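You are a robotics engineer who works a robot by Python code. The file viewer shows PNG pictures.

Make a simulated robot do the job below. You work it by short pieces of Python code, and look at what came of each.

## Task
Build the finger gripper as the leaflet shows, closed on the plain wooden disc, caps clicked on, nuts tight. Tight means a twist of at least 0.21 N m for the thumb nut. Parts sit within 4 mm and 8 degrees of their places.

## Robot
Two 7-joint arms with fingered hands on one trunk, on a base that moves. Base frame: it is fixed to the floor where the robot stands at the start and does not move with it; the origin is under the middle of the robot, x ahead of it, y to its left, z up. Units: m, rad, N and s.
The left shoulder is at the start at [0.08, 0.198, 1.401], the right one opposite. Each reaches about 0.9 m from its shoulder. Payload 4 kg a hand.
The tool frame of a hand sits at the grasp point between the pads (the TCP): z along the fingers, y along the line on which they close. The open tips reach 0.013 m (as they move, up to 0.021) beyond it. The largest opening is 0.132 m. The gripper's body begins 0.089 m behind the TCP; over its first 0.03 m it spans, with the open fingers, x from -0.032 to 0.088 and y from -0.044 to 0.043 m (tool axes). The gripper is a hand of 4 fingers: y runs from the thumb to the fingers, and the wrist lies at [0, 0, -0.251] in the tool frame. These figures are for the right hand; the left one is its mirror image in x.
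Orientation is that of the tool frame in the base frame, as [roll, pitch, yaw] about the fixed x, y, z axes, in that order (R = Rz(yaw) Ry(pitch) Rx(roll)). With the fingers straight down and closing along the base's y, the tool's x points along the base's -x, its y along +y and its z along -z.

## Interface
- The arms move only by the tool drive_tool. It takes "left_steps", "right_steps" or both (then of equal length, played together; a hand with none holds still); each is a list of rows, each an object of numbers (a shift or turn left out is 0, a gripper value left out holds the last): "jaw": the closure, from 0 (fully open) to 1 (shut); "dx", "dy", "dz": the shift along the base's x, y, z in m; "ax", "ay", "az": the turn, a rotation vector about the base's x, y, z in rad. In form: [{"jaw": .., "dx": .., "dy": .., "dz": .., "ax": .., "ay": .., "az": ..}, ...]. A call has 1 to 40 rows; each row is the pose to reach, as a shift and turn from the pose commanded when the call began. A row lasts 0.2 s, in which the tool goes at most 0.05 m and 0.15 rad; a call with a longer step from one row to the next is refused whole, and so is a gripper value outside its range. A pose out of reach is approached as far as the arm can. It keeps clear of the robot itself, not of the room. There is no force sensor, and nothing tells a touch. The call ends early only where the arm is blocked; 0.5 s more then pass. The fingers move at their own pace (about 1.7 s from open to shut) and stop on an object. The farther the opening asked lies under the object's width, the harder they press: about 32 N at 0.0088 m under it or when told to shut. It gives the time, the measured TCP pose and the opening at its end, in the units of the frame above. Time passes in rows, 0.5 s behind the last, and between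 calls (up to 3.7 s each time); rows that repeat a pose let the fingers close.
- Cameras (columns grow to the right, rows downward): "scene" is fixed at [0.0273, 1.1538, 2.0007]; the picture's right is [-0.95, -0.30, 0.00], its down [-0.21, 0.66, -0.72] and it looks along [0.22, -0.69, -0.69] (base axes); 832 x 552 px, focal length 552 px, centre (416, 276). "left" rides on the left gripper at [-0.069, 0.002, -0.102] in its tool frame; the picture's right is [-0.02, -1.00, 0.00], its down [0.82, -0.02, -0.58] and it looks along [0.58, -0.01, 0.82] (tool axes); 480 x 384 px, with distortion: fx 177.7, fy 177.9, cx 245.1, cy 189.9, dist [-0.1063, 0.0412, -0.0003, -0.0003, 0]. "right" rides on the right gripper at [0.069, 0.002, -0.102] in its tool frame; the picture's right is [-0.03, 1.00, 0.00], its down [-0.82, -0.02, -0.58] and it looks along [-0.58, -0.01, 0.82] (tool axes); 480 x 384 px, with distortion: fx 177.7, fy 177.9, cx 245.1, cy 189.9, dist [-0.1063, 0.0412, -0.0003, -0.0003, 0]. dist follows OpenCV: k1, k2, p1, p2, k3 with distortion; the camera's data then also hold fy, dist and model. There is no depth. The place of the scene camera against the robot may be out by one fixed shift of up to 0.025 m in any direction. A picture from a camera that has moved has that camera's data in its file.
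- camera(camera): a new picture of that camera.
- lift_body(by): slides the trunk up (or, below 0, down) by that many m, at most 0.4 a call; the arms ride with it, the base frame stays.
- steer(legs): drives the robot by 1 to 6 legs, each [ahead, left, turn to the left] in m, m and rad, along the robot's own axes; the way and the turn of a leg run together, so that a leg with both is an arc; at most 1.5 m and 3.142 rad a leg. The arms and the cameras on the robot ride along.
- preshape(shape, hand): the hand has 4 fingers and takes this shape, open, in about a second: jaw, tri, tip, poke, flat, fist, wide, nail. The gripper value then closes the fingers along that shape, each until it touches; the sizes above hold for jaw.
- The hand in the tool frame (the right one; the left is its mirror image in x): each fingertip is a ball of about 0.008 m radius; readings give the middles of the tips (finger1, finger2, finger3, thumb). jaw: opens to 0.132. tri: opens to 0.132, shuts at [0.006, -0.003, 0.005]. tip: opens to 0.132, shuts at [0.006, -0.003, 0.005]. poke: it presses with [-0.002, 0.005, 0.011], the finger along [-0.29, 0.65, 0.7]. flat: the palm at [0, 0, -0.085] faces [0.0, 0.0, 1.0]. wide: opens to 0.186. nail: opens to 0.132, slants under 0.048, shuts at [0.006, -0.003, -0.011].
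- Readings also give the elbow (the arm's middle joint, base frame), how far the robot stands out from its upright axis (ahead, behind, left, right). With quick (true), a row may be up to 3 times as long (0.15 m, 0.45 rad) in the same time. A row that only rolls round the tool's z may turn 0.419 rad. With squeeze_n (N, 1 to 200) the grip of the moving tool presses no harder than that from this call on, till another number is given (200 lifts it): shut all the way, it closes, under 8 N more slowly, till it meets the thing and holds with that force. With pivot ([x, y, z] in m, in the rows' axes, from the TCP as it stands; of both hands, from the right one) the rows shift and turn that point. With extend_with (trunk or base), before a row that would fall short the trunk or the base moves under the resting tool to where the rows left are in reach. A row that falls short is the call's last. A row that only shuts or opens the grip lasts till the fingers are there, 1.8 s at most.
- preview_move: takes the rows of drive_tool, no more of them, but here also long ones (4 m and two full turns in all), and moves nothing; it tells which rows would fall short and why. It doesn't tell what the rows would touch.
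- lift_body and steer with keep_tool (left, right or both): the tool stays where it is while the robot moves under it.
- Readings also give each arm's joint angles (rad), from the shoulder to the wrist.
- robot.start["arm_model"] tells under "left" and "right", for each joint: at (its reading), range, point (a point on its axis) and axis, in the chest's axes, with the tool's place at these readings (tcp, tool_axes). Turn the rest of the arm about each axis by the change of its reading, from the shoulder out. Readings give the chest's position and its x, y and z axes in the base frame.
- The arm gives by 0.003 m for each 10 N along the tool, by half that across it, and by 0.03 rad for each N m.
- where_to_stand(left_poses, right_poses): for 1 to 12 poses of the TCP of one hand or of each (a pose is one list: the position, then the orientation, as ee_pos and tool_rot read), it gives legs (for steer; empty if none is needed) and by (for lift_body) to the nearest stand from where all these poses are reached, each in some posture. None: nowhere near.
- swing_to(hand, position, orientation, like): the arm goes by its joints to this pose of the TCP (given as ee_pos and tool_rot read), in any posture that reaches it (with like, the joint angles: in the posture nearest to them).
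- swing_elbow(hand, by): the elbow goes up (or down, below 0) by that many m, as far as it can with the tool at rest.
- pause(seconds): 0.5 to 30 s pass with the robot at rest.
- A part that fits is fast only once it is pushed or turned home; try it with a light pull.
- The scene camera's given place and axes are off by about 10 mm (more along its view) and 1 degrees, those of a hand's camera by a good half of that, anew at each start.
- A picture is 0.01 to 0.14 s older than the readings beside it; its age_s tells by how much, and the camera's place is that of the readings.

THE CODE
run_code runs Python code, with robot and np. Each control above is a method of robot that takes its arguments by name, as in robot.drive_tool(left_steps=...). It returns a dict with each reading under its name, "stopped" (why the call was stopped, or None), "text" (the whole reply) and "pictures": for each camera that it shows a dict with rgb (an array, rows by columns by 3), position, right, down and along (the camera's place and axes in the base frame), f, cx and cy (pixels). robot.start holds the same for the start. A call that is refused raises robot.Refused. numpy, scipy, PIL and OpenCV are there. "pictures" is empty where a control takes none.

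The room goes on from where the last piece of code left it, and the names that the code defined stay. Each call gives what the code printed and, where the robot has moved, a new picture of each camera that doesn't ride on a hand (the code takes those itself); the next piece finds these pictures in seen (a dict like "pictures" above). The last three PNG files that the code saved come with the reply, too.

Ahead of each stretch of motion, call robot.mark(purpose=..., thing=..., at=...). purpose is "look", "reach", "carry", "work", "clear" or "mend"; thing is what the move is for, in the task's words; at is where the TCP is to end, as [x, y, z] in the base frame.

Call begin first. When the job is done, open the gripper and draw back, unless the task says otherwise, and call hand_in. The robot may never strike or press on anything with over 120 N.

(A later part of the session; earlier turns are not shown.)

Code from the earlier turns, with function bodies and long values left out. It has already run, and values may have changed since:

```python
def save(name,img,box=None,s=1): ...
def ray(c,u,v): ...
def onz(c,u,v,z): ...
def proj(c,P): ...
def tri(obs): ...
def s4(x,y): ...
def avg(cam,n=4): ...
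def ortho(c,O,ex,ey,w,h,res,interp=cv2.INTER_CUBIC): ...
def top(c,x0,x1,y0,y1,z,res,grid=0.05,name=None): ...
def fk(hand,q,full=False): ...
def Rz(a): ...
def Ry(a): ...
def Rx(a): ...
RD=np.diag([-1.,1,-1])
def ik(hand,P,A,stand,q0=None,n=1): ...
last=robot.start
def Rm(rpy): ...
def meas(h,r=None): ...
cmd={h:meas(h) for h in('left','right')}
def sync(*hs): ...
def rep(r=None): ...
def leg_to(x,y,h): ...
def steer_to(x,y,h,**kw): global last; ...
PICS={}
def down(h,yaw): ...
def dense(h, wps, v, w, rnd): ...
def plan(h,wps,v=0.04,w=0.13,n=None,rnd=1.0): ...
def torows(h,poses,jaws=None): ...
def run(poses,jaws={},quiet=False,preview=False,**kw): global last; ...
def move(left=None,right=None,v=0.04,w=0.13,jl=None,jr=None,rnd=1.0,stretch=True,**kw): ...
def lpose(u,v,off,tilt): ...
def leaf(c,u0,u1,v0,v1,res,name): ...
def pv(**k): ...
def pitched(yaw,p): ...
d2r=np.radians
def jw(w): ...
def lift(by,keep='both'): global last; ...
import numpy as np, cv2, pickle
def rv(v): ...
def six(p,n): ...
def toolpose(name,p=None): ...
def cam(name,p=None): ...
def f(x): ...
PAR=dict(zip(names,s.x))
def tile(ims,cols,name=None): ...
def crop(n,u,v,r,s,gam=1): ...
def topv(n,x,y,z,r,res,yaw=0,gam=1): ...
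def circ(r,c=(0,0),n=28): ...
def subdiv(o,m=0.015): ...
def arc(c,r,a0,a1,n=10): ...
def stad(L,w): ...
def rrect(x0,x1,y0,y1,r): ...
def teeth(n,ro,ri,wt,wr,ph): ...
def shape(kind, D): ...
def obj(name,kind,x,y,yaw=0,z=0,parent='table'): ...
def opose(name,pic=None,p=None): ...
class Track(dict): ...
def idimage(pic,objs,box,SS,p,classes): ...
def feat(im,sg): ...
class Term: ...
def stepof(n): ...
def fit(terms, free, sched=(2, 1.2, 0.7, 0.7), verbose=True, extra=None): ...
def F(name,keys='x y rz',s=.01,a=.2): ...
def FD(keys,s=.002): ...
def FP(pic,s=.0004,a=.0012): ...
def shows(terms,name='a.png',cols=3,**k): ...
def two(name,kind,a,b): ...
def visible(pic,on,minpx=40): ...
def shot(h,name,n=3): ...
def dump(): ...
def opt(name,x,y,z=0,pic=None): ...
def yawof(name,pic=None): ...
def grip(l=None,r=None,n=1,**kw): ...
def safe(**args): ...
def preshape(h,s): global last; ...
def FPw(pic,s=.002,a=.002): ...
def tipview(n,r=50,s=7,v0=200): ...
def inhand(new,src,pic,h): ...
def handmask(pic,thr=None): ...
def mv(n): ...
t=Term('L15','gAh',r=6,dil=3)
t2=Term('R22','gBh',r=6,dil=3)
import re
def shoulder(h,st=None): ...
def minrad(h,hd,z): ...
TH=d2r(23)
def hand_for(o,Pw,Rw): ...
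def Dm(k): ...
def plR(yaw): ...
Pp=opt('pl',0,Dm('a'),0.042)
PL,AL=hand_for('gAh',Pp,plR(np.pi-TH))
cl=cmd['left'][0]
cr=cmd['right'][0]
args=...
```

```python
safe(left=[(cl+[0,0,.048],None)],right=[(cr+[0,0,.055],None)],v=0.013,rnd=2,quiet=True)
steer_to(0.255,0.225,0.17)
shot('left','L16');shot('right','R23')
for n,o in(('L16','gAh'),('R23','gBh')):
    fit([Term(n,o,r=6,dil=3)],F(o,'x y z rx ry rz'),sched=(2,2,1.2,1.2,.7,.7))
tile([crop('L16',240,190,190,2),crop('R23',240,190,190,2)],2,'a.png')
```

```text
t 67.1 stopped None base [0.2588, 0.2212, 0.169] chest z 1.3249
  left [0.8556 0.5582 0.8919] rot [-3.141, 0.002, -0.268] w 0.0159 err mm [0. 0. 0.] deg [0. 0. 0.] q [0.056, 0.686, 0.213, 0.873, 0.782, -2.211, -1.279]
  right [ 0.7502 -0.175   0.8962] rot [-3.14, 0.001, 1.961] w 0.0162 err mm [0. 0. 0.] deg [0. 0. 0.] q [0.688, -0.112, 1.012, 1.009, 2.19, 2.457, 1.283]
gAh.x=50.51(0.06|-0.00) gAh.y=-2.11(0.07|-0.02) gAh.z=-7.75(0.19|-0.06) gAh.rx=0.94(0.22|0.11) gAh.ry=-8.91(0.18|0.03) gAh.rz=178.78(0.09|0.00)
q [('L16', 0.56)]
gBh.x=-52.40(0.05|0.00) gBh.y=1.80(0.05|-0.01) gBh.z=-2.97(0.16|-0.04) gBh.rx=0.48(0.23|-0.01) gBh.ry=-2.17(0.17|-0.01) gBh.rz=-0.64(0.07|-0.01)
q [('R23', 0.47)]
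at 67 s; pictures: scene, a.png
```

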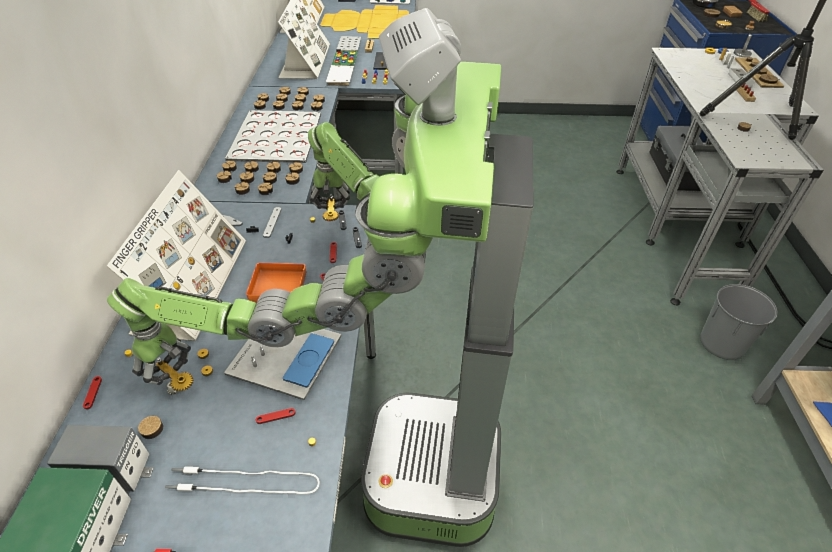

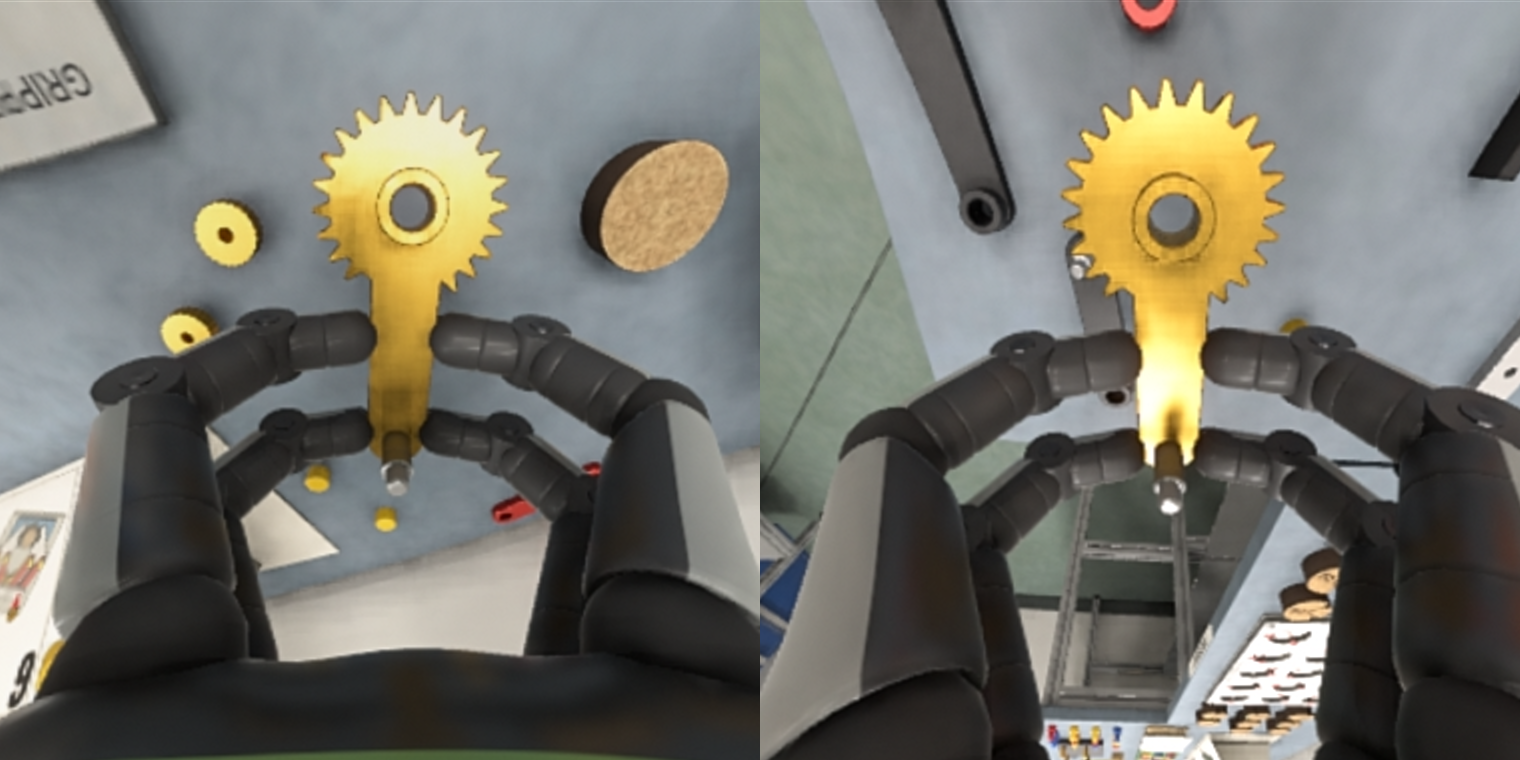

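```python
PL,AL=hand_for('gAh',opt('pl',0,Dm('a'),0.042),plR(np.pi-TH))
args=dict(left=[([0.77,0.51,0.895],down('left',d2r(-100))),(PL+[.012,.008,.016],AL),(PL,AL,.01)],
 right=[([0.72,-0.04,0.90],down('right',d2r(15))),([0.66,0.12,0.895],down('right',d2r(110)))],v=0.025,w=0.13,rnd=2)
safe(**args)
shot('left','L17');shot('right','R24')
tile([crop('L17',240,190,190,3)],1,'a.png')
```

```text
STOPPED stopped in row 21 (right hand): the arm was blocked (arm near the robot's body); the commanded pose is now the measured one
time_s: 72.0
left_ee_pos: [0.726, 0.4771, 0.8894]
left_tool_rot: [3.113, 0.054, 1.951]
left_width: 0.0161
left_shape: nail
left_fingertips: [[-0.0174, 0.0142, -0.0126], [0.0176, 0.0152, -0.0118], [0.0183, -0.0162, -0.0107], [-0.0176, -0.0158, -0.0122]]
left_joint angles: [-0.035, -0.281, 1.22, 0.923, 0.883, -2.293, 1.096]
left_elbow: [0.4119, 0.4487, 1.0888]
right_ee_pos: [0.6961, 0.0243, 0.8969]
right_tool_rot: [3.139, -0.002, -2.217]
right_width: 0.0164
right_shape: nail
right_fingertips: [[0.0183, 0.0157, -0.0121], [-0.0182, 0.0162, -0.0114], [-0.0178, -0.0153, -0.0118], [0.019, -0.0148, -0
t 72.0 stopped stopped in row 21 (right hand): the arm was blocked (arm near the robot's body); the commanded pose is now the measured one base [0.2591, 0.2213, 0.169] chest z 1.3211
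  left [0.726  0.4771 0.8894] rot [3.113, 0.054, 1.951] w 0.0161 err mm [76.7 52.4 16.6] deg [  4.91   3.53 -44.77] q [-0.035, -0.281, 1.22, 0.923, 0.883, -2.293, 1.096]
  right [0.6961 0.0243 0.8969] rot [3.139, -0.002, -2.217] w 0.0164 err mm [ 36.1 -95.7   1.9] deg [ -0.1    0.17 -57.02] q [0.227, -0.675, 1.33, 1.267, 2.171, 2.484, -0.38]
Traceback (most recent call last):
  File "code41", line 5, in <module>
    safe(**args)
    ~~~~^^^^^^^^
  File "code22", line 20, in safe
    if r['stopped']: raise RuntimeError('stopped')
                     ^^^^^^^^^^^^^^^^^^^^^^^^^^^^^
RuntimeError: stopped
at 72 s; pictures: scene
```

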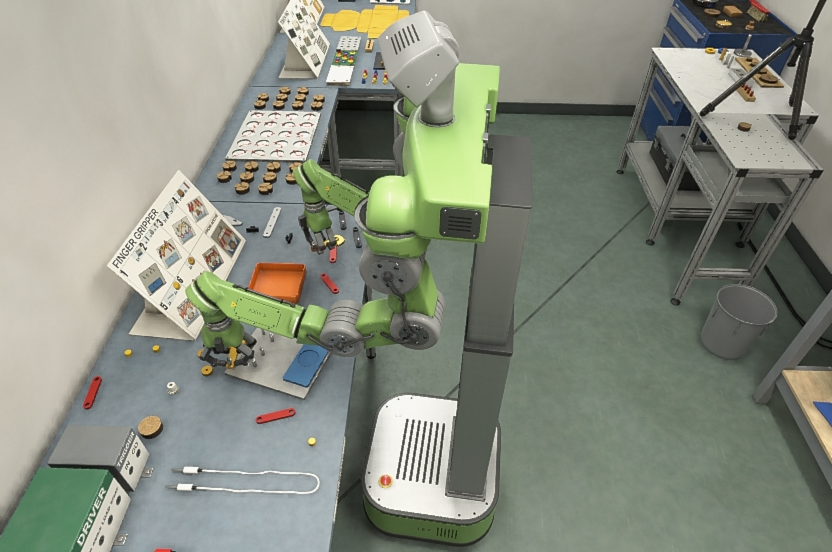

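```python
robot.mark(purpose='carry',thing='gear arms',at=[0.649,0.4245,0.835])
steer_to(0.195,0.225,0.19)
args=dict(left=[(PL+[.004,.01,.016],AL),(PL,AL,.01)],
 right=[([0.69,0.07,0.90],down('right',d2r(75))),([0.69,0.15,0.90],down('right',d2r(115)))],v=0.025,w=0.13,rnd=2)
safe(**args)
shot('left','L17');shot('right','R24')
tile([crop('L17',240,190,190,3)],1,'a.png')
```

```text
t 74.3 stopped None base [0.1939, 0.2277, 0.189] chest z 1.3173
  left [0.6511 0.4906 0.8923] rot [3.108, 0.056, 1.973] w 0.016 err mm [0. 0. 0.] deg [0. 0. 0.] q [-0.033, -0.291, 1.251, 0.901, 0.881, -2.29, 1.093]
  right [0.6314 0.0357 0.8996] rot [-3.138, -0.001, -2.196] w 0.006 err mm [0. 0. 0.] deg [0. 0. 0.] q [0.223, -0.658, 1.307, 1.295, 2.133, 2.531, -0.415]
t 77.5 stopped None base [0.1944, 0.2277, 0.189] chest z 1.3177
  left [0.6518 0.4246 0.8708] rot [3.134, 0.154, 2.737] w 0.0163 err mm [ 2.5 -0.1 -2. ] deg [-0.25  0.22  0.08] q [-0.185, -0.475, 1.349, 0.92, 0.728, -2.023, 1.843]
  right [0.6917 0.15   0.8974] rot [3.14, 0.002, -1.134] w 0.0003 err mm [ 1.7  0.  -2.6] deg [0.07 0.13 0.03] q [-0.072, -0.386, 1.323, 0.942, 2.232, 2.4, -1.084]
at 78 s; pictures: scene, a.png
```

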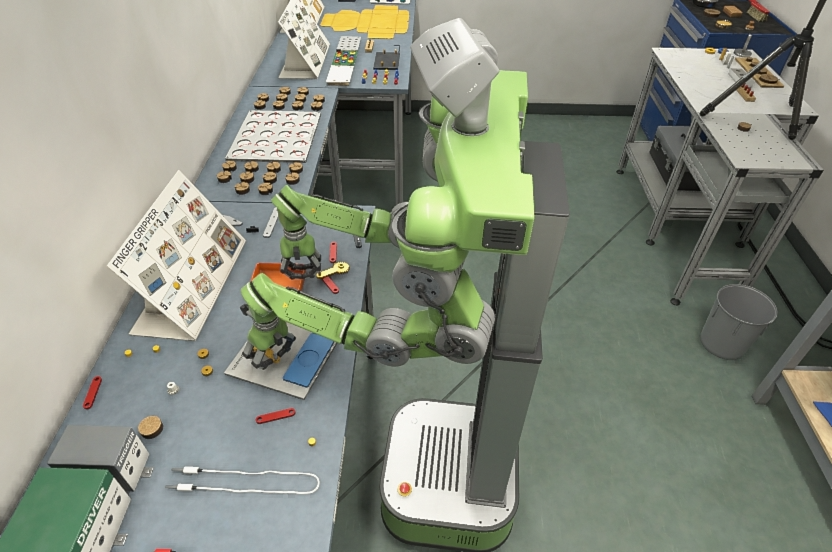

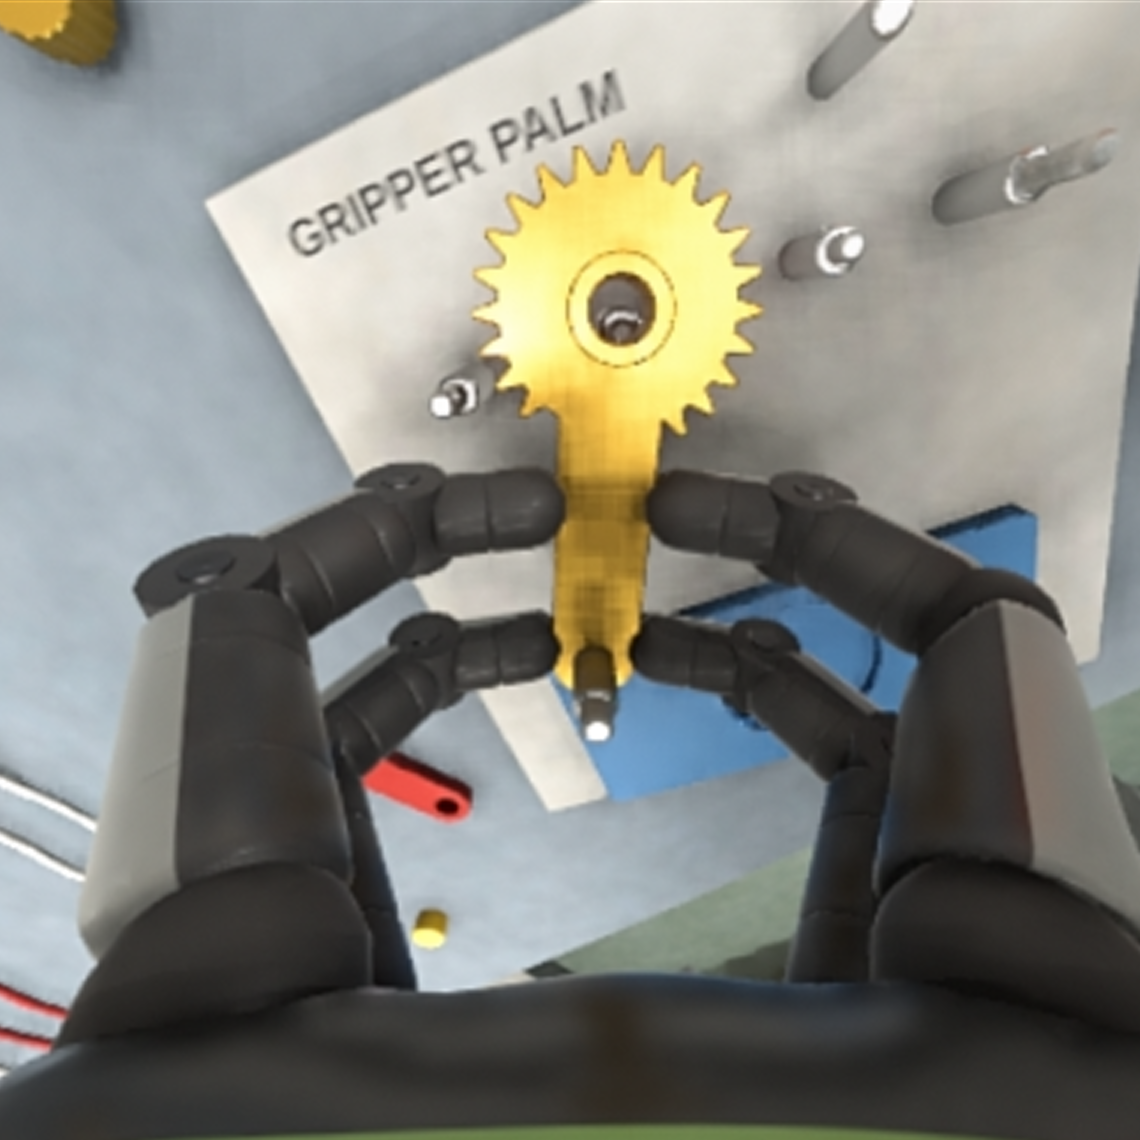

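```python
S=shot('scene','S1')
t=Term('L17','gAh',r=5,dil=3);fit([t],F('gAh','x y z rx ry rz'),sched=(2,2,1.2,1.2,.7,.7))
tp=Term('L17',['pl','gAh'],focus='pl:posts',r=4,dil=3,excl=[(261,130,34)]);te=Term('L17',['pl','gAh'],focus='pl:palm',r=3,dil=7,SS=3,excl=[[(115,90),(125,65),(250,20),(255,50),(135,100)]])
fit([tp,te],{**FP('L17',.002,.002),**FD('post.r post.h post.r2 post.h2 post.h3 pp.x pp.y pp.r pp.h pl.x1',.003)},sched=(2,2,1.2,1.2,.7,.7),verbose=2)
tile([tp.show(S=5)],1,'a.png')
tile([crop('S1',325,265,40,9),crop('R24',240,190,190,720/380)],2,'b.png')
print((opt('gAh',0,0,0,'L17')-opt('pl',0,Dm('a'),0))*1e3)
```

```text
gAh.x=50.31(0.08|-0.01) gAh.y=-2.37(0.08|0.02) gAh.z=-8.52(0.20|0.01) gAh.rx=-0.34(0.30|-0.14) gAh.ry=-10.60(0.24|-0.07) gAh.rz=178.41(0.09|-0.01)
q [('L17', 0.5)]
L17.x=1.95(0.10|0.08) L17.y=0.38(0.12|-0.10) L17.z=0.52(0.13|-0.07) L17.rx=-0.09(0.08|0.01) L17.ry=0.07(0.07|-0.00) L17.rz=-0.03(0.05|-0.01) #post.r=5.37(0.09|-0.15) #post.h=24.63(0.36|0.79) #post.r2=2.03(0.08|0.15) #post.h2=31.78(0.50|0.48) #post.h3=36.43(0.23|0.17) #pp.x=34.20(0.19|0.07) #pp.y=-38.25(0.36|-0.01) #pp.r=4.07(0.17|-0.02) #pp.h=25.37(0.78|0.10) #pl.x1=64.44(0.17|0.04)
q [('L17', 0.28), ('L17', 0.53)]
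[ 4.2932  0.1302 39.666 ]
at 78 s; pictures: a.png, b.png
```

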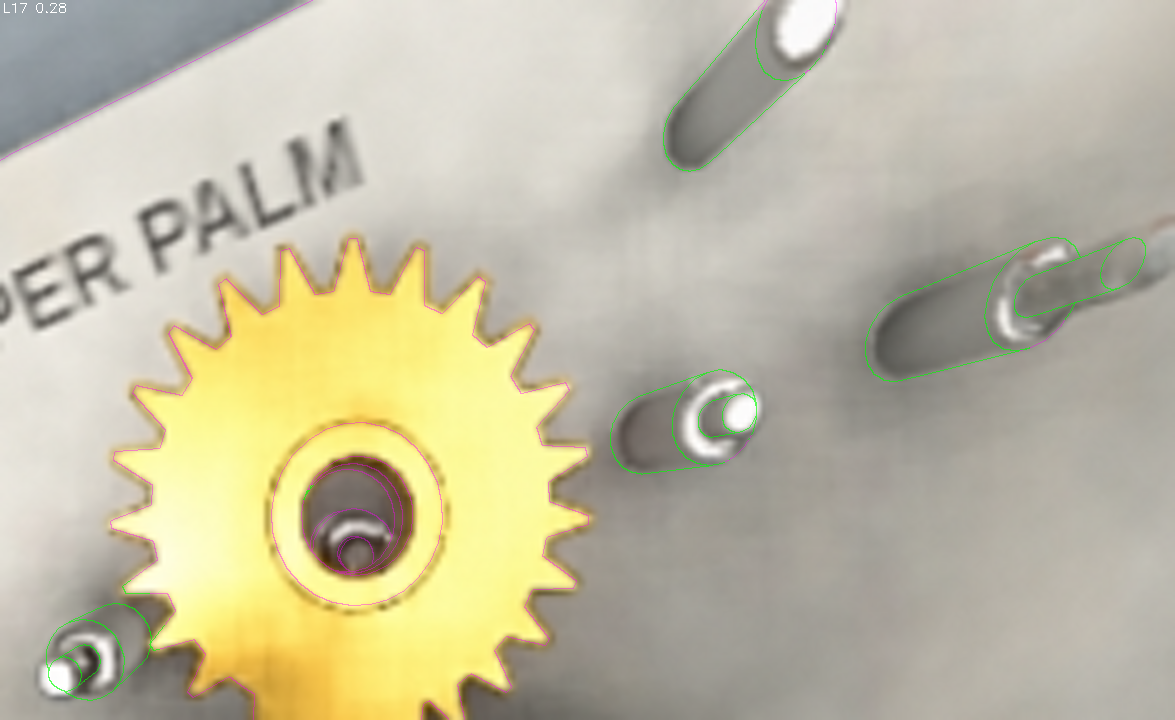

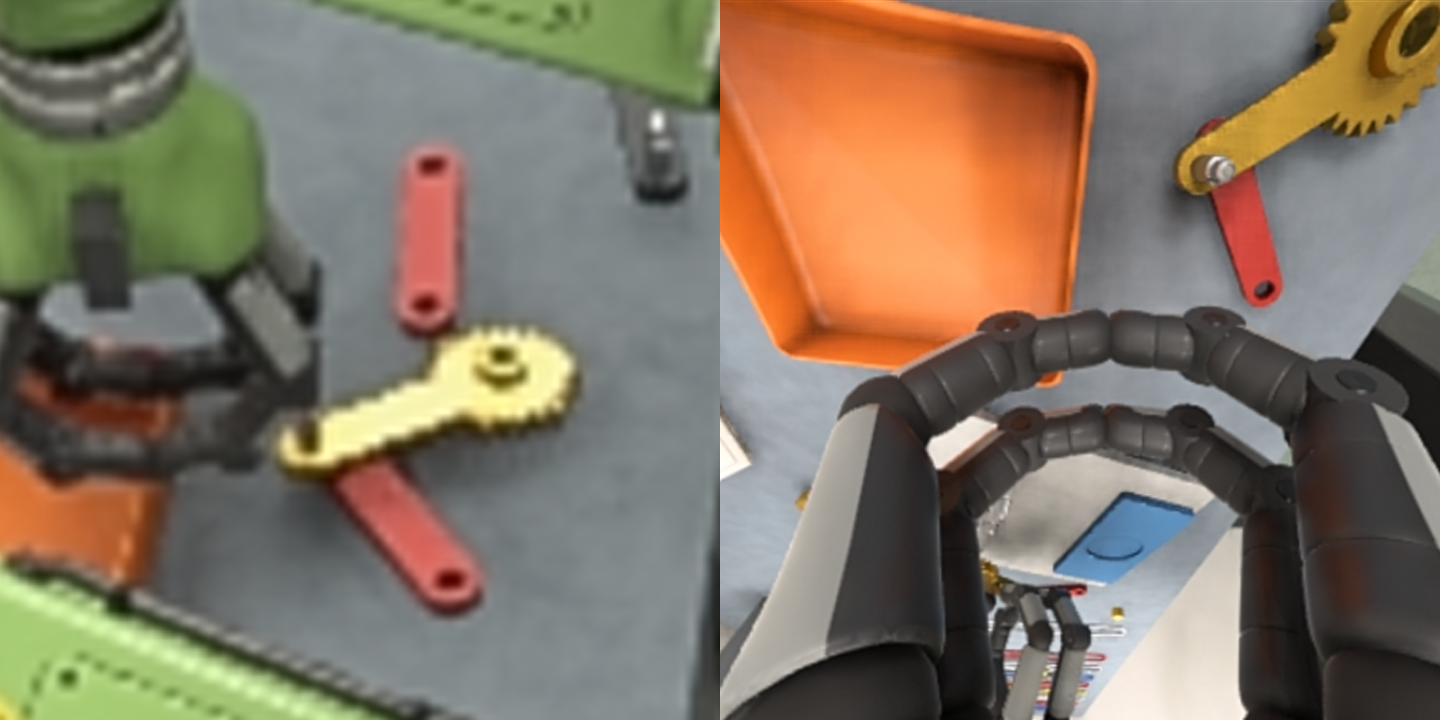

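```python
PAR['#post.h3']=.039;PAR['#post.r2']=.0028;PAR['#post.r']=.005
def place(h,o,pic,wps,**k):
    if pic: cmd[h]=toolpose(pic)
    return safe(**{h:[hand_for(o,P,R)+(v,) for P,R,v in wps]},**k)
RA=plR(np.pi-TH)
place('left','gAh','L17',[(opt('pl',0,Dm('a'),0.036),RA,.004),(opt('pl',0,Dm('a'),0.027),RA,.005)])
shot('left','L18')
def locate(pic,objs,excl=(),posts=True,sched=(2,2,1.2,.7,.7),**k):
    T=[Term(pic,['pl']+objs,focus='pl:palm',r=3,dil=7,SS=3,excl=list(excl)+[textmask(pic)],sd=.07)]
    if posts:T.append(Term(pic,['pl']+objs,focus='pl:posts',r=3,dil=3,excl=excl,sd=.2))
    fit(T,FP(pic,.002,.002),sched=sched,verbose=0);print(pic,'corr',np.round(six(PAR,pic)*1e3,1),[round(float(t.q),2) for t in T]);return T
def textmask(pic): return proj(cam(pic),np.array([opt('pl',x,y,0) for x,y in((.039,.10),(.039,.05),(.039,-.005),(.058,-.005),(.058,.05),(.058,.10))]))
t=Term('L18','gAh',r=5,dil=3);fit([t],F('gAh','x y z rx ry rz'),sched=(2,2,1.2,1.2,.7,.7))
T=locate('L18',['gAh'])
print((opt('gAh',0,0,0,'L18')-opt('pl',0,Dm('a'),0))*1e3)
tile([T[1].show(S=5)],1,'a.png')
```

```text
t 78.7 stopped None base [0.1944, 0.2277, 0.189] chest z 1.3177
  left [0.646  0.4235 0.8575] rot [-3.134, 0.181, 2.74] w 0.0163 err mm [-3.3 -1.1  0.5] deg [ 0.27  0.12 -0.25] q [-0.171, -0.51, 1.319, 0.956, 0.717, -1.955, 1.796]
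  right [0.6921 0.1498 0.8977] rot [3.14, 0.002, -1.134] w 0.0003 err mm [ 2.1 -0.2 -2.3] deg [0.07 0.13 0.03] q [-0.072, -0.384, 1.323, 0.941, 2.232, 2.402, -1.084]
gAh.x=50.21(0.07|-0.03) gAh.y=-2.38(0.07|0.00) gAh.z=-8.74(0.21|-0.08) gAh.rx=-0.33(0.24|-0.07) gAh.ry=-11.11(0.24|-0.12) gAh.rz=178.39(0.08|-0.02)
q [('L18', 0.56)]
L18 corr [ 2.   1.1 -0.1 -0.3 -1.6  0.9] [0.44, 0.21]
[-1.4952 -0.1767 27.0341]
at 79 s; pictures: scene, a.png
```

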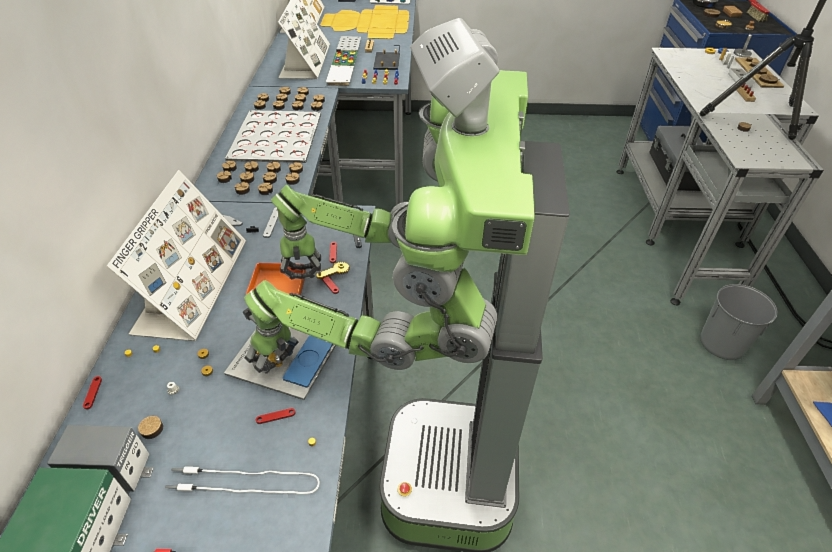

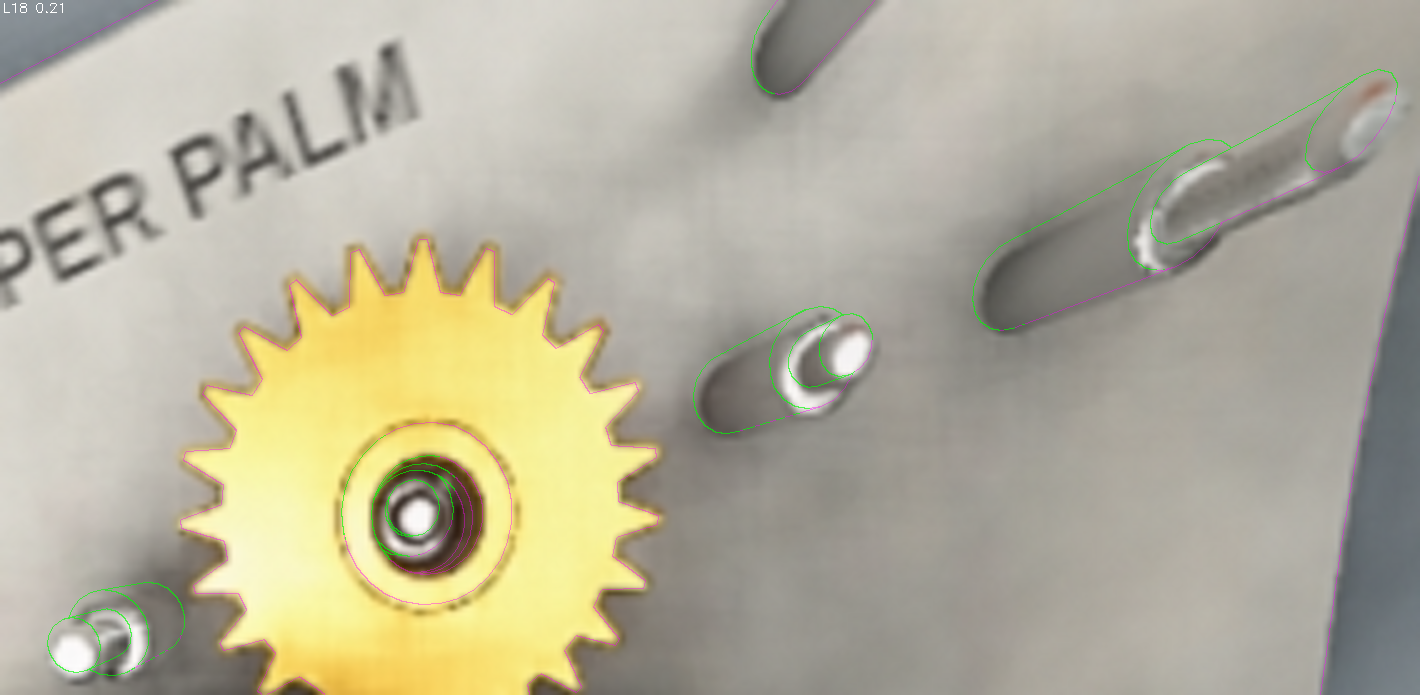

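```python
TP=[]
for pic in('L17','L18'):
    TP+=[Term(pic,['pl','gAh'],focus='pl:palm',r=3,dil=7,SS=3,excl=[textmask(pic)],sd=.07),Term(pic,['pl','gAh'],focus='pl:posts',r=3,dil=3,sd=.1)]
for pic in('R1','R2','R3'):
    TP+=[Term(pic,'pl',focus='pl:palm',r=3,dil=7,SS=3,excl=[textmask(pic)],sd=.07),Term(pic,'pl',focus='pl:posts',r=3,dil=3,sd=.15)]
fr={**FP('L17',.002,.002),**FP('L18',.002,.002),**F('pl','x y rz',.002,.01),**FD('post.r post.h post.r2 post.h2 post.h3 pp.x pp.y pp.r pp.h pl.x1 pl.x0 pl.w bl.x0 bl.x1 bl.w bl.h rec.x rec.r rec.d',.002),**FD('a b',.0002)}
for pic in('R1','R2','R3'): fr.update({k:(PAR[k],v[1]) for k,v in FP(pic,.0003,.0006).items()})
fit(TP,fr,sched=(1.5,1.2,1,.7,.7,.7))
print((opt('gAh',0,0,0,'L18')-opt('pl',0,Dm('a'),0))*1e3)
tile([TP[3].show(S=5)],1,'a.png')
```

```text
pl.x=693.92(0.19|-0.04) pl.y=378.17(0.18|-0.01) pl.rz=-1.40(0.03|-0.01) #post.r=5.15(0.05|-0.05) #post.h=25.05(0.19|-0.03) #post.r2=2.21(0.05|-0.03) #post.h2=31.51(0.34|0.18) #post.h3=37.91(0.16|-0.07) #pp.x=34.28(0.11|0.03) #pp.y=-38.12(0.14|0.03) #pp.r=4.08(0.09|-0.03) #pp.h=29.49(0.41|-0.09) #pl.x1=64.31(0.07|-0.00) #pl.x0=-164.91(0.09|0.06) #pl.w=109.59(0.06|-0.00) #bl.x0=-161.51(0.14|0.01) #bl.x1=-88.48(0.08|-0.02) #bl.w=80.76(0.10|-0.08) #bl.h=6.61(0.14|0.03) #rec.x=-122.28(0.13|-0.01) #rec.r=27.86(0.09|0.00) #rec.d=2.76(0.23|0.20) #a=24.58(0.09|-0.04) #b=64.15(0.09|-0.00)
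q [('L17', 0.57), ('L17', 0.42), ('L18', 0.55), ('L18', 0.31), ('R1', 0.83), ('R1', 0.8), ('R2', 0.81), ('R2', 0.57), ('R3', 0.85), ('R3', 0.67)]
[-0.6104 -0.2409 26.8386]
at 79 s; pictures: a.png
```

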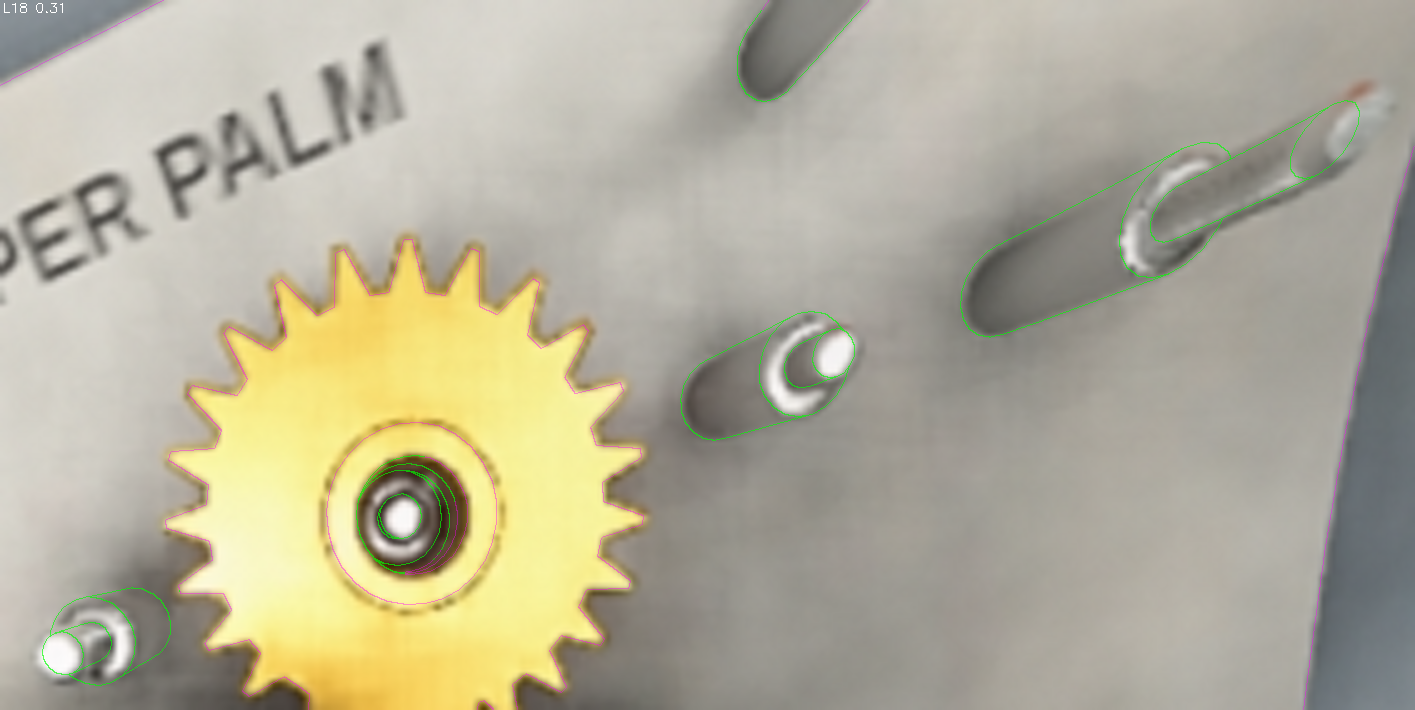

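```python
robot.mark(purpose='work',thing='gear arm',at=[0.648,0.424,0.834])
RA=plR(np.pi-TH)
place('left','gAh','L18',[(opt('pl',0,Dm('a'),0.0262),RA,.001),(opt('pl',0,Dm('a'),0.020),RA,.004),(opt('pl',0,Dm('a'),0.0035),RA,.006)])
shot('left','L19')
t=Term('L19','gAh',r=5,dil=3);fit([t],F('gAh','x y z rx ry rz'),sched=(3,2,2,1.2,1.2,.7,.7))
T=locate('L19',['gAh'])
print((opt('gAh',0,0,0,'L19')-opt('pl',0,Dm('a'),0))*1e3)
tile([crop('L19',250,150,140,3.5)],1,'a.png')
```

```text
t 80.6 stopped None base [0.1944, 0.2277, 0.189] chest z 1.3177
  left [0.6479 0.4243 0.8339] rot [-3.132, 0.199, 2.751] w 0.0163 err mm [-0.6 -0.4  0.6] deg [-0.02 -0.32  0.34] q [-0.164, -0.503, 1.258, 0.96, 0.682, -1.862, 1.747]
  right [0.6917 0.1495 0.8978] rot [3.141, 0.002, -1.136] w 0.0003 err mm [ 1.7 -0.5 -2.2] deg [ 0.09  0.08 -0.09] q [-0.072, -0.384, 1.323, 0.941, 2.232, 2.402, -1.084]
gAh.x=50.04(0.06|0.03) gAh.y=-2.56(0.06|-0.00) gAh.z=-9.70(0.18|0.07) gAh.rx=0.33(0.26|0.04) gAh.ry=-11.93(0.23|0.19) gAh.rz=178.33(0.08|0.03)
q [('L19', 0.55)]
L19 corr [ 0.5  0.4  0.6 -2.  -0.3 -1.8] [0.52, 0.26]
[-0.0747  0.0042  4.0097]
at 81 s; pictures: scene, a.png
```

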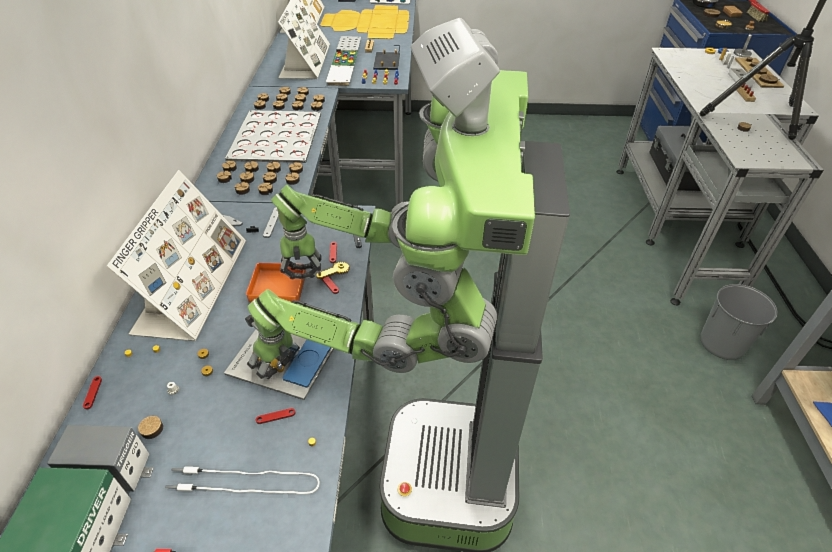

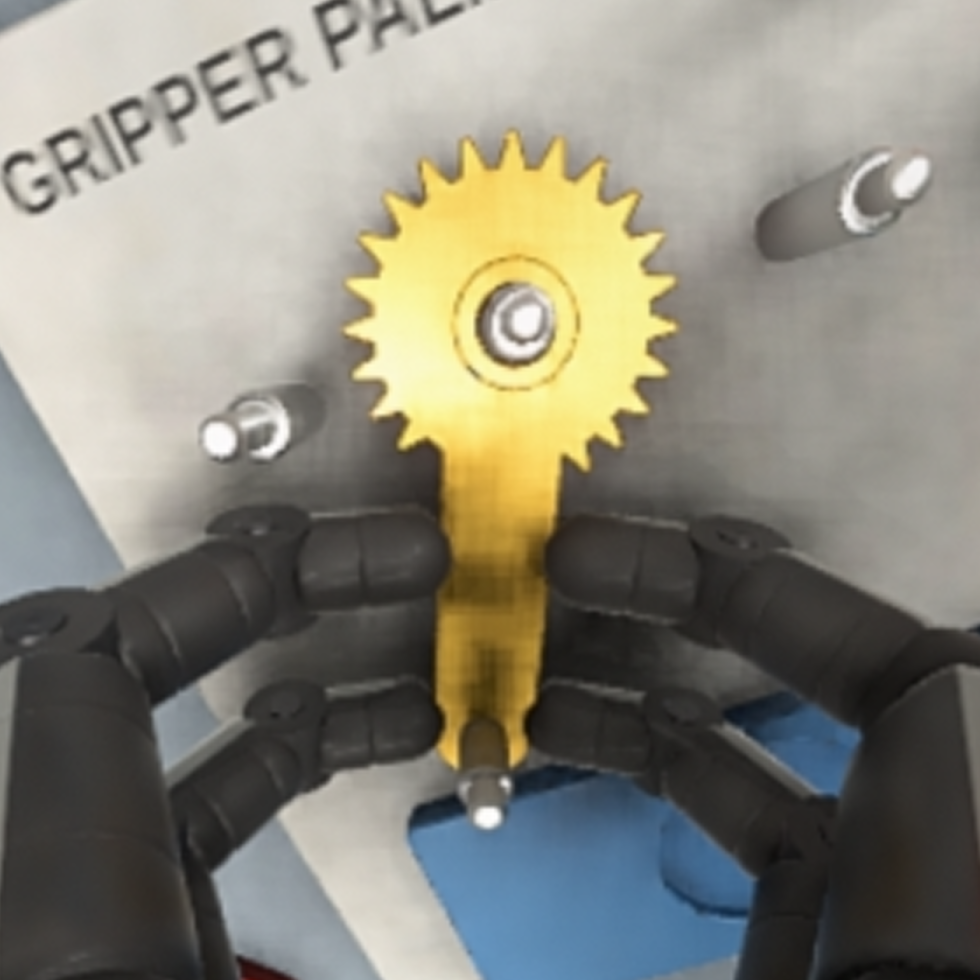

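```python
cmd['left']=toolpose('L19')
move(left=[(cmd['left'][0]+[0,0,-.002],None)],quiet=True)
robot.mark(purpose='clear',thing='gear arm',at=[0.70,0.60,0.93])
grip(l=jw(.030),quiet=True)
safe(left=[(cmd['left'][0]+[0,0,.05],None,.02)],quiet=True)
shot('left','L20')
safe(left=[([0.70,0.60,0.93],down('left',d2r(-22)))])
obj('gL','gear',0,Dm('a'),np.pi-TH,0,'pl')
T=locate('L20',['gL']);t=Term('L20',['pl','gL'],focus='gL',r=4,dil=3);fit([t],F('gL','x y z rx ry rz'))
robot.mark(purpose='mend',thing='gear arm',at=[0.66,0.06,0.82])
steer_to(0.125,0.225,0.16)
S=shot('scene','S2');shot('right','R25')
tile([t.show(size=700),crop('R25',240,190,190,720/380)],2,'a.png');dump()
```

```text
t 85.6 stopped None base [0.1944, 0.2277, 0.189] chest z 1.3145
  left [0.701  0.5998 0.9294] rot [-3.141, -0.002, 2.751] w 0.0306 err mm [ 1.  -0.2 -0.6] deg [ 0.01  0.12 -0.38] q [0.148, 0.101, 1.227, 0.487, 0.833, -2.286, 1.676]
  right [0.6919 0.1502 0.8986] rot [3.141, 0.002, -1.134] w 0.0003 err mm [ 1.9  0.2 -1.4] deg [0.09 0.08 0.03] q [-0.072, -0.389, 1.33, 0.942, 2.229, 2.407, -1.087]
L20 corr [ 1.5  0.8  1.3 -2.4  0.7 -0.9] [0.64, 0.42]
gL.x=-0.09(0.09|0.02) gL.y=24.90(0.09|-0.01) gL.z=-1.01(0.27|0.08) gL.rx=-1.26(0.23|0.03) gL.ry=-1.29(0.25|-0.03) gL.rz=157.35(0.10|0.01)
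q [('L20', 0.64)]
t 87.2 stopped None base [0.1221, 0.223, 0.157] chest z 1.3153
  left [0.6382 0.5814 0.9302] rot [3.138, 0.002, 2.725] w 0.0306 err mm [0. 0. 0.] deg [0. 0. 0.] q [0.147, 0.105, 1.222, 0.489, 0.827, -2.283, 1.674]
  right [0.6161 0.1329 0.8989] rot [-3.138, 0.0, -1.163] w 0.0003 err mm [0. 0. 0.] deg [0. 0. 0.] q [-0.072, -0.386, 1.328, 0.939, 2.229, 2.405, -1.087]
at 87 s; pictures: scene, a.png
```

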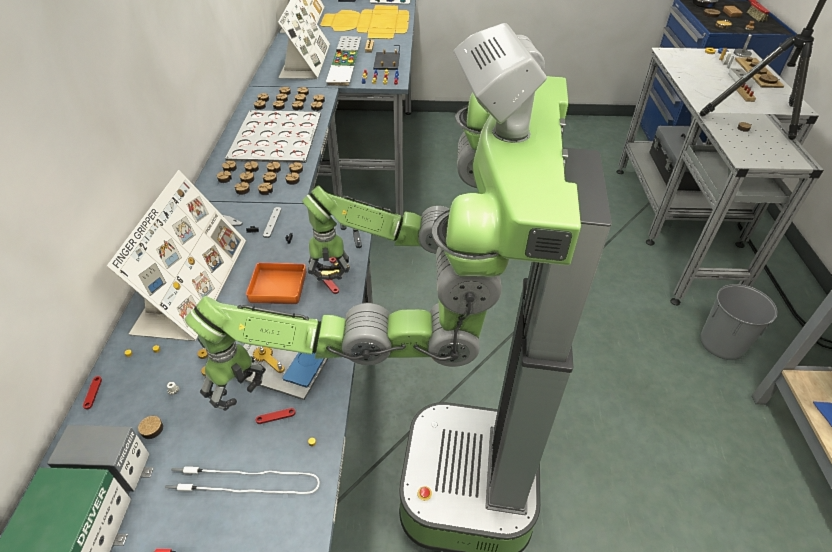

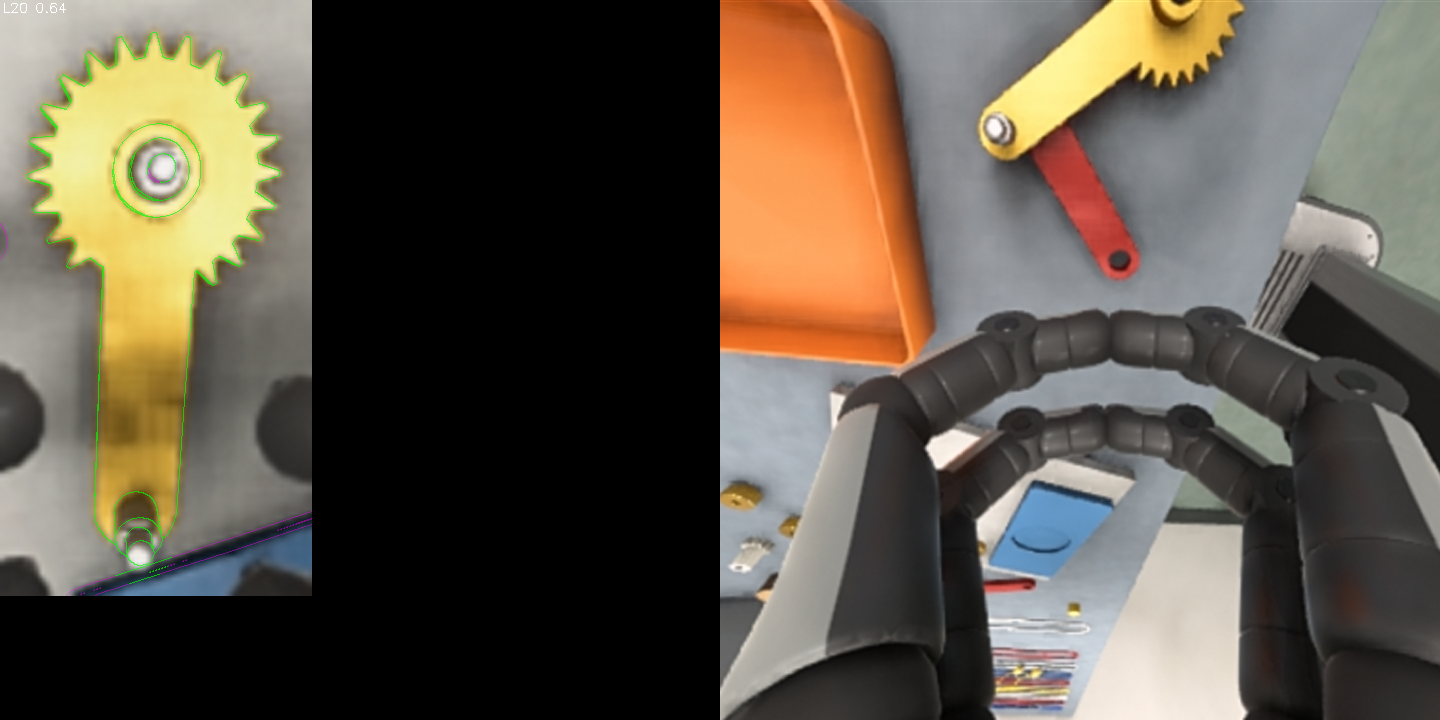

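```python
c=cam('R25');pt=onz(c,195.7,67.6,0.857);hb=onz(c,291.7,-3,0.837);print(pt,hb)
obj('gB4','gear',hb[0],hb[1],np.arctan2(*(pt-hb)[1::-1]),0.002);PAR['gB4.ry']=-0.09
T=[Term(n,['gB4','rC0'],focus='gB4',r=7) for n in('R25','R24')]
fit(T,F('gB4','x y z rx ry rz'),sched=(4,4,3,3,2,2,1.2,.7))
T=[Term(n,['gB4','rC0'],r=5) for n in('R25','R24')]
fit(T,{**F('gB4','x y z rx ry rz'),**F('rC0'),**FP('R24',.0007),**FP('R25',.0007)},sched=(3,2,2,1.2,.7))
t,R=opose('gB4')
for nm,p in(('C1',opt('rC0',0,0)),('C2',opt('rC0',.075,0)),('D1',opt('rD0',0,0))):print(nm,R.T@(p-t))
shows(T,cols=2,size=700)
```

```text
[0.6763 0.0824 0.857 ] [0.6337 0.0253 0.837 ]
gB4.x=634.71(0.07|0.00) gB4.y=23.34(0.07|-0.09) gB4.z=2.18(0.07|-0.04) gB4.rx=0.63(0.17|0.00) gB4.ry=-6.69(0.14|-0.02) gB4.rz=54.73(0.07|0.03)
q [('R25', 0.72), ('R24', 0.46)]
gB4.x=634.92(0.51|-0.03) gB4.y=23.13(0.50|-0.07) gB4.z=2.58(0.10|-0.05) gB4.rx=0.43(0.21|-0.13) gB4.ry=-6.01(0.18|0.08) gB4.rz=54.86(0.09|0.02) rC0.x=611.89(0.54|-0.01) rC0.y=117.35(0.53|0.05) rC0.rz=-36.81(0.27|-0.09)
q [('R25', 0.81), ('R24', 0.72)]
C1 [ 0.0632  0.073  -0.0098]
C2 [ 0.061 -0.002 -0.009]
D1 [ 0.0017 -0.0476 -0.0024]
at 87 s; pictures: a.png
```

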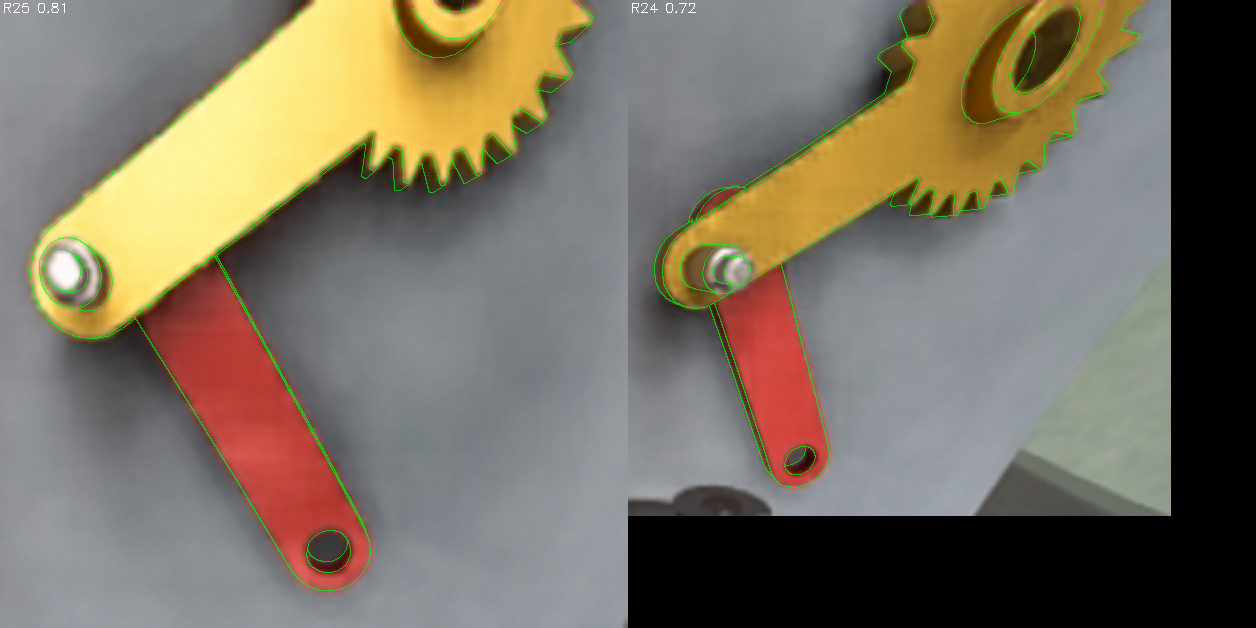

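```python
print(tri([(cam('R24'),227.3,202.7),(cam('R25'),151.3,191)]))
print(tri([(cam('R3'),668/3,230/3),(cam('R1'),553/3,453/3)]),tri([(cam('R3'),392/3,268/3),(cam('R1'),341/3,493/3)]))
im=top(cam('R25'),0.58,0.80,-0.02,0.22,0.86,0.0004,0.02);im2=top(cam('R24'),0.58,0.80,-0.02,0.22,0.86,0.0004,0.02)
obj('tmp','gear',-.0575,0,0,.0053,'right')
PR,AR=hand_for('tmp',*opose('gB4'));print(PR)
for I in(im,im2):
  for sx in(-1,1):
    for sy in(-1,1):
        for lat,r in((.023,.008),(.043,.010),(.058,.011)):
            p=PR+AR@np.array([sx*.018,sy*lat,-.011]);cv2.circle(I,(int((.22-p[1])/.0004),int((.8-p[0])/.0004)),int(r/.0004),(0,255,0),1)
tile([im,im2],2,'a.png')
```

```text
(array([0.6951, 0.1991, 0.8537]), [array([ 0.1, -0.6]), array([-0.1,  0.6])])
(array([0.6965, 0.2001, 0.8221]), [array([0.3, 0.2]), array([-0.3, -0.1])]) (array([0.7313, 0.0727, 0.8548]), [array([0.1, 0. ]), array([-0.1, -0. ])])
[0.6681 0.0704 0.8235]
at 87 s; pictures: a.png
```

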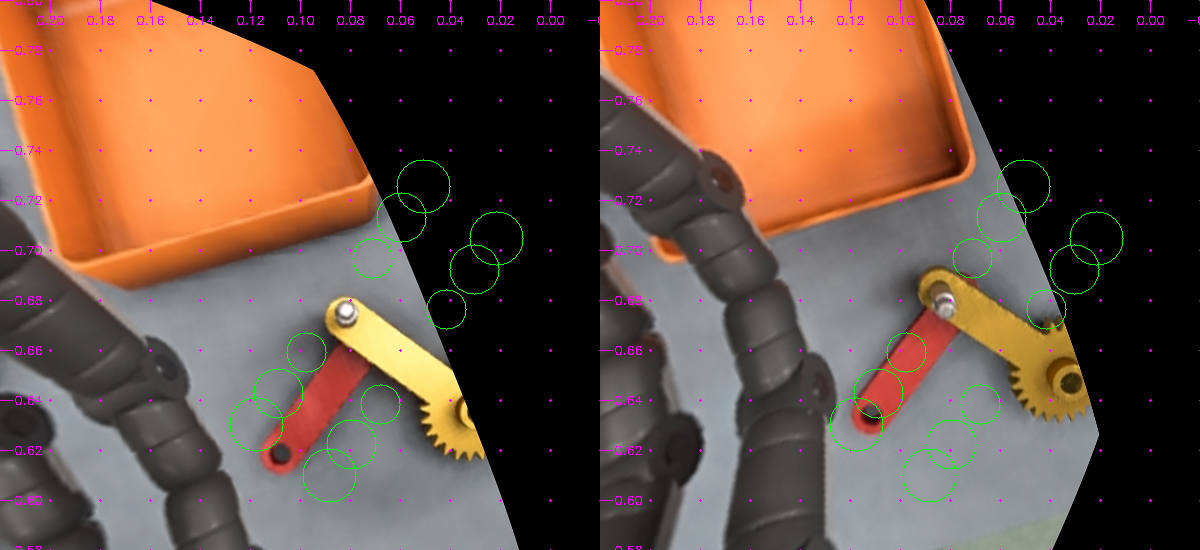

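```python
sync('right')
safe(right=[(PR+[0,0,.06],AR),(PR+[0,0,.022],AR,.015)],jr=jw(.031))
shot('right','R26')
def relocate(pic,objs,focus=None,r=5,**k):
    t=Term(pic,objs,focus=focus,r=r,dil=3,**k);fit([t],FP(pic,.003,.002),sched=(3,2,2,1.2,.7,.7),verbose=0);print(pic,'corr',np.round(six(PAR,pic)*1e3,1),round(float(t.q),2));cmd[PICS[pic]['hand']]=toolpose(pic);return t
t=relocate('R26',['gB4','rC0'])
print((toolpose('R26')[0]-PR)*1e3)
safe(right=[(PR+[0,0,.016],AR,.006),(PR,AR,.006)])
shot('right','R27');t=Term('R27',['gB4','rC0'],r=5,dil=3);fit([t],FP('R27',.003,.002),verbose=0);print((toolpose('R27')[0]-PR)*1e3,last['right_fingertips'])
tile([tipview('R27'),crop('R27',250,150,140,2.5)],2,'a.png')
```

```text
t 90.0 stopped None base [0.1226, 0.223, 0.157] chest z 1.3158
  left [0.6415 0.5813 0.9295] rot [3.14, -0.001, 2.724] w 0.0306 err mm [ 3.3 -0.1 -0.7] deg [-0.04  0.2  -0.06] q [0.147, 0.099, 1.227, 0.49, 0.829, -2.285, 1.674]
  right [0.6702 0.0683 0.8437] rot [3.128, 0.101, -2.187] w 0.0284 err mm [ 2.1 -2.1 -1.8] deg [ 0.01  0.41 -0.13] q [0.15, -0.133, 0.892, 1.07, 2.445, 2.22, -0.143]
R26 corr [ 1.  -0.2  0.2 -0.2  0.1  2.2] 0.76
[ 3.129  -2.2545 20.4206]
t 91.3 stopped None base [0.1226, 0.223, 0.157] chest z 1.3158
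  left [0.6414 0.5814 0.9296] rot [3.14, -0.001, 2.724] w 0.0306 err mm [ 3.2  0.  -0.6] deg [-0.04  0.2  -0.06] q [0.147, 0.099, 1.227, 0.49, 0.829, -2.285, 1.674]
  right [0.6681 0.0722 0.8243] rot [3.133, 0.109, -2.188] w 0.0284 err mm [-0.   1.8  0.8] deg [ 0.22 -0.09 -0.22] q [0.145, -0.134, 0.838, 1.086, 2.492, 2.145, -0.094]
[0.3812 1.1128 1.1031] [[0.0178, 0.0228, -0.011], [-0.0179, 0.0232, -0.0097], [-0.0186, -0.0228, -0.01], [0.0187, -0.0242, -0.0097]]
at 91 s; pictures: scene, a.png
```

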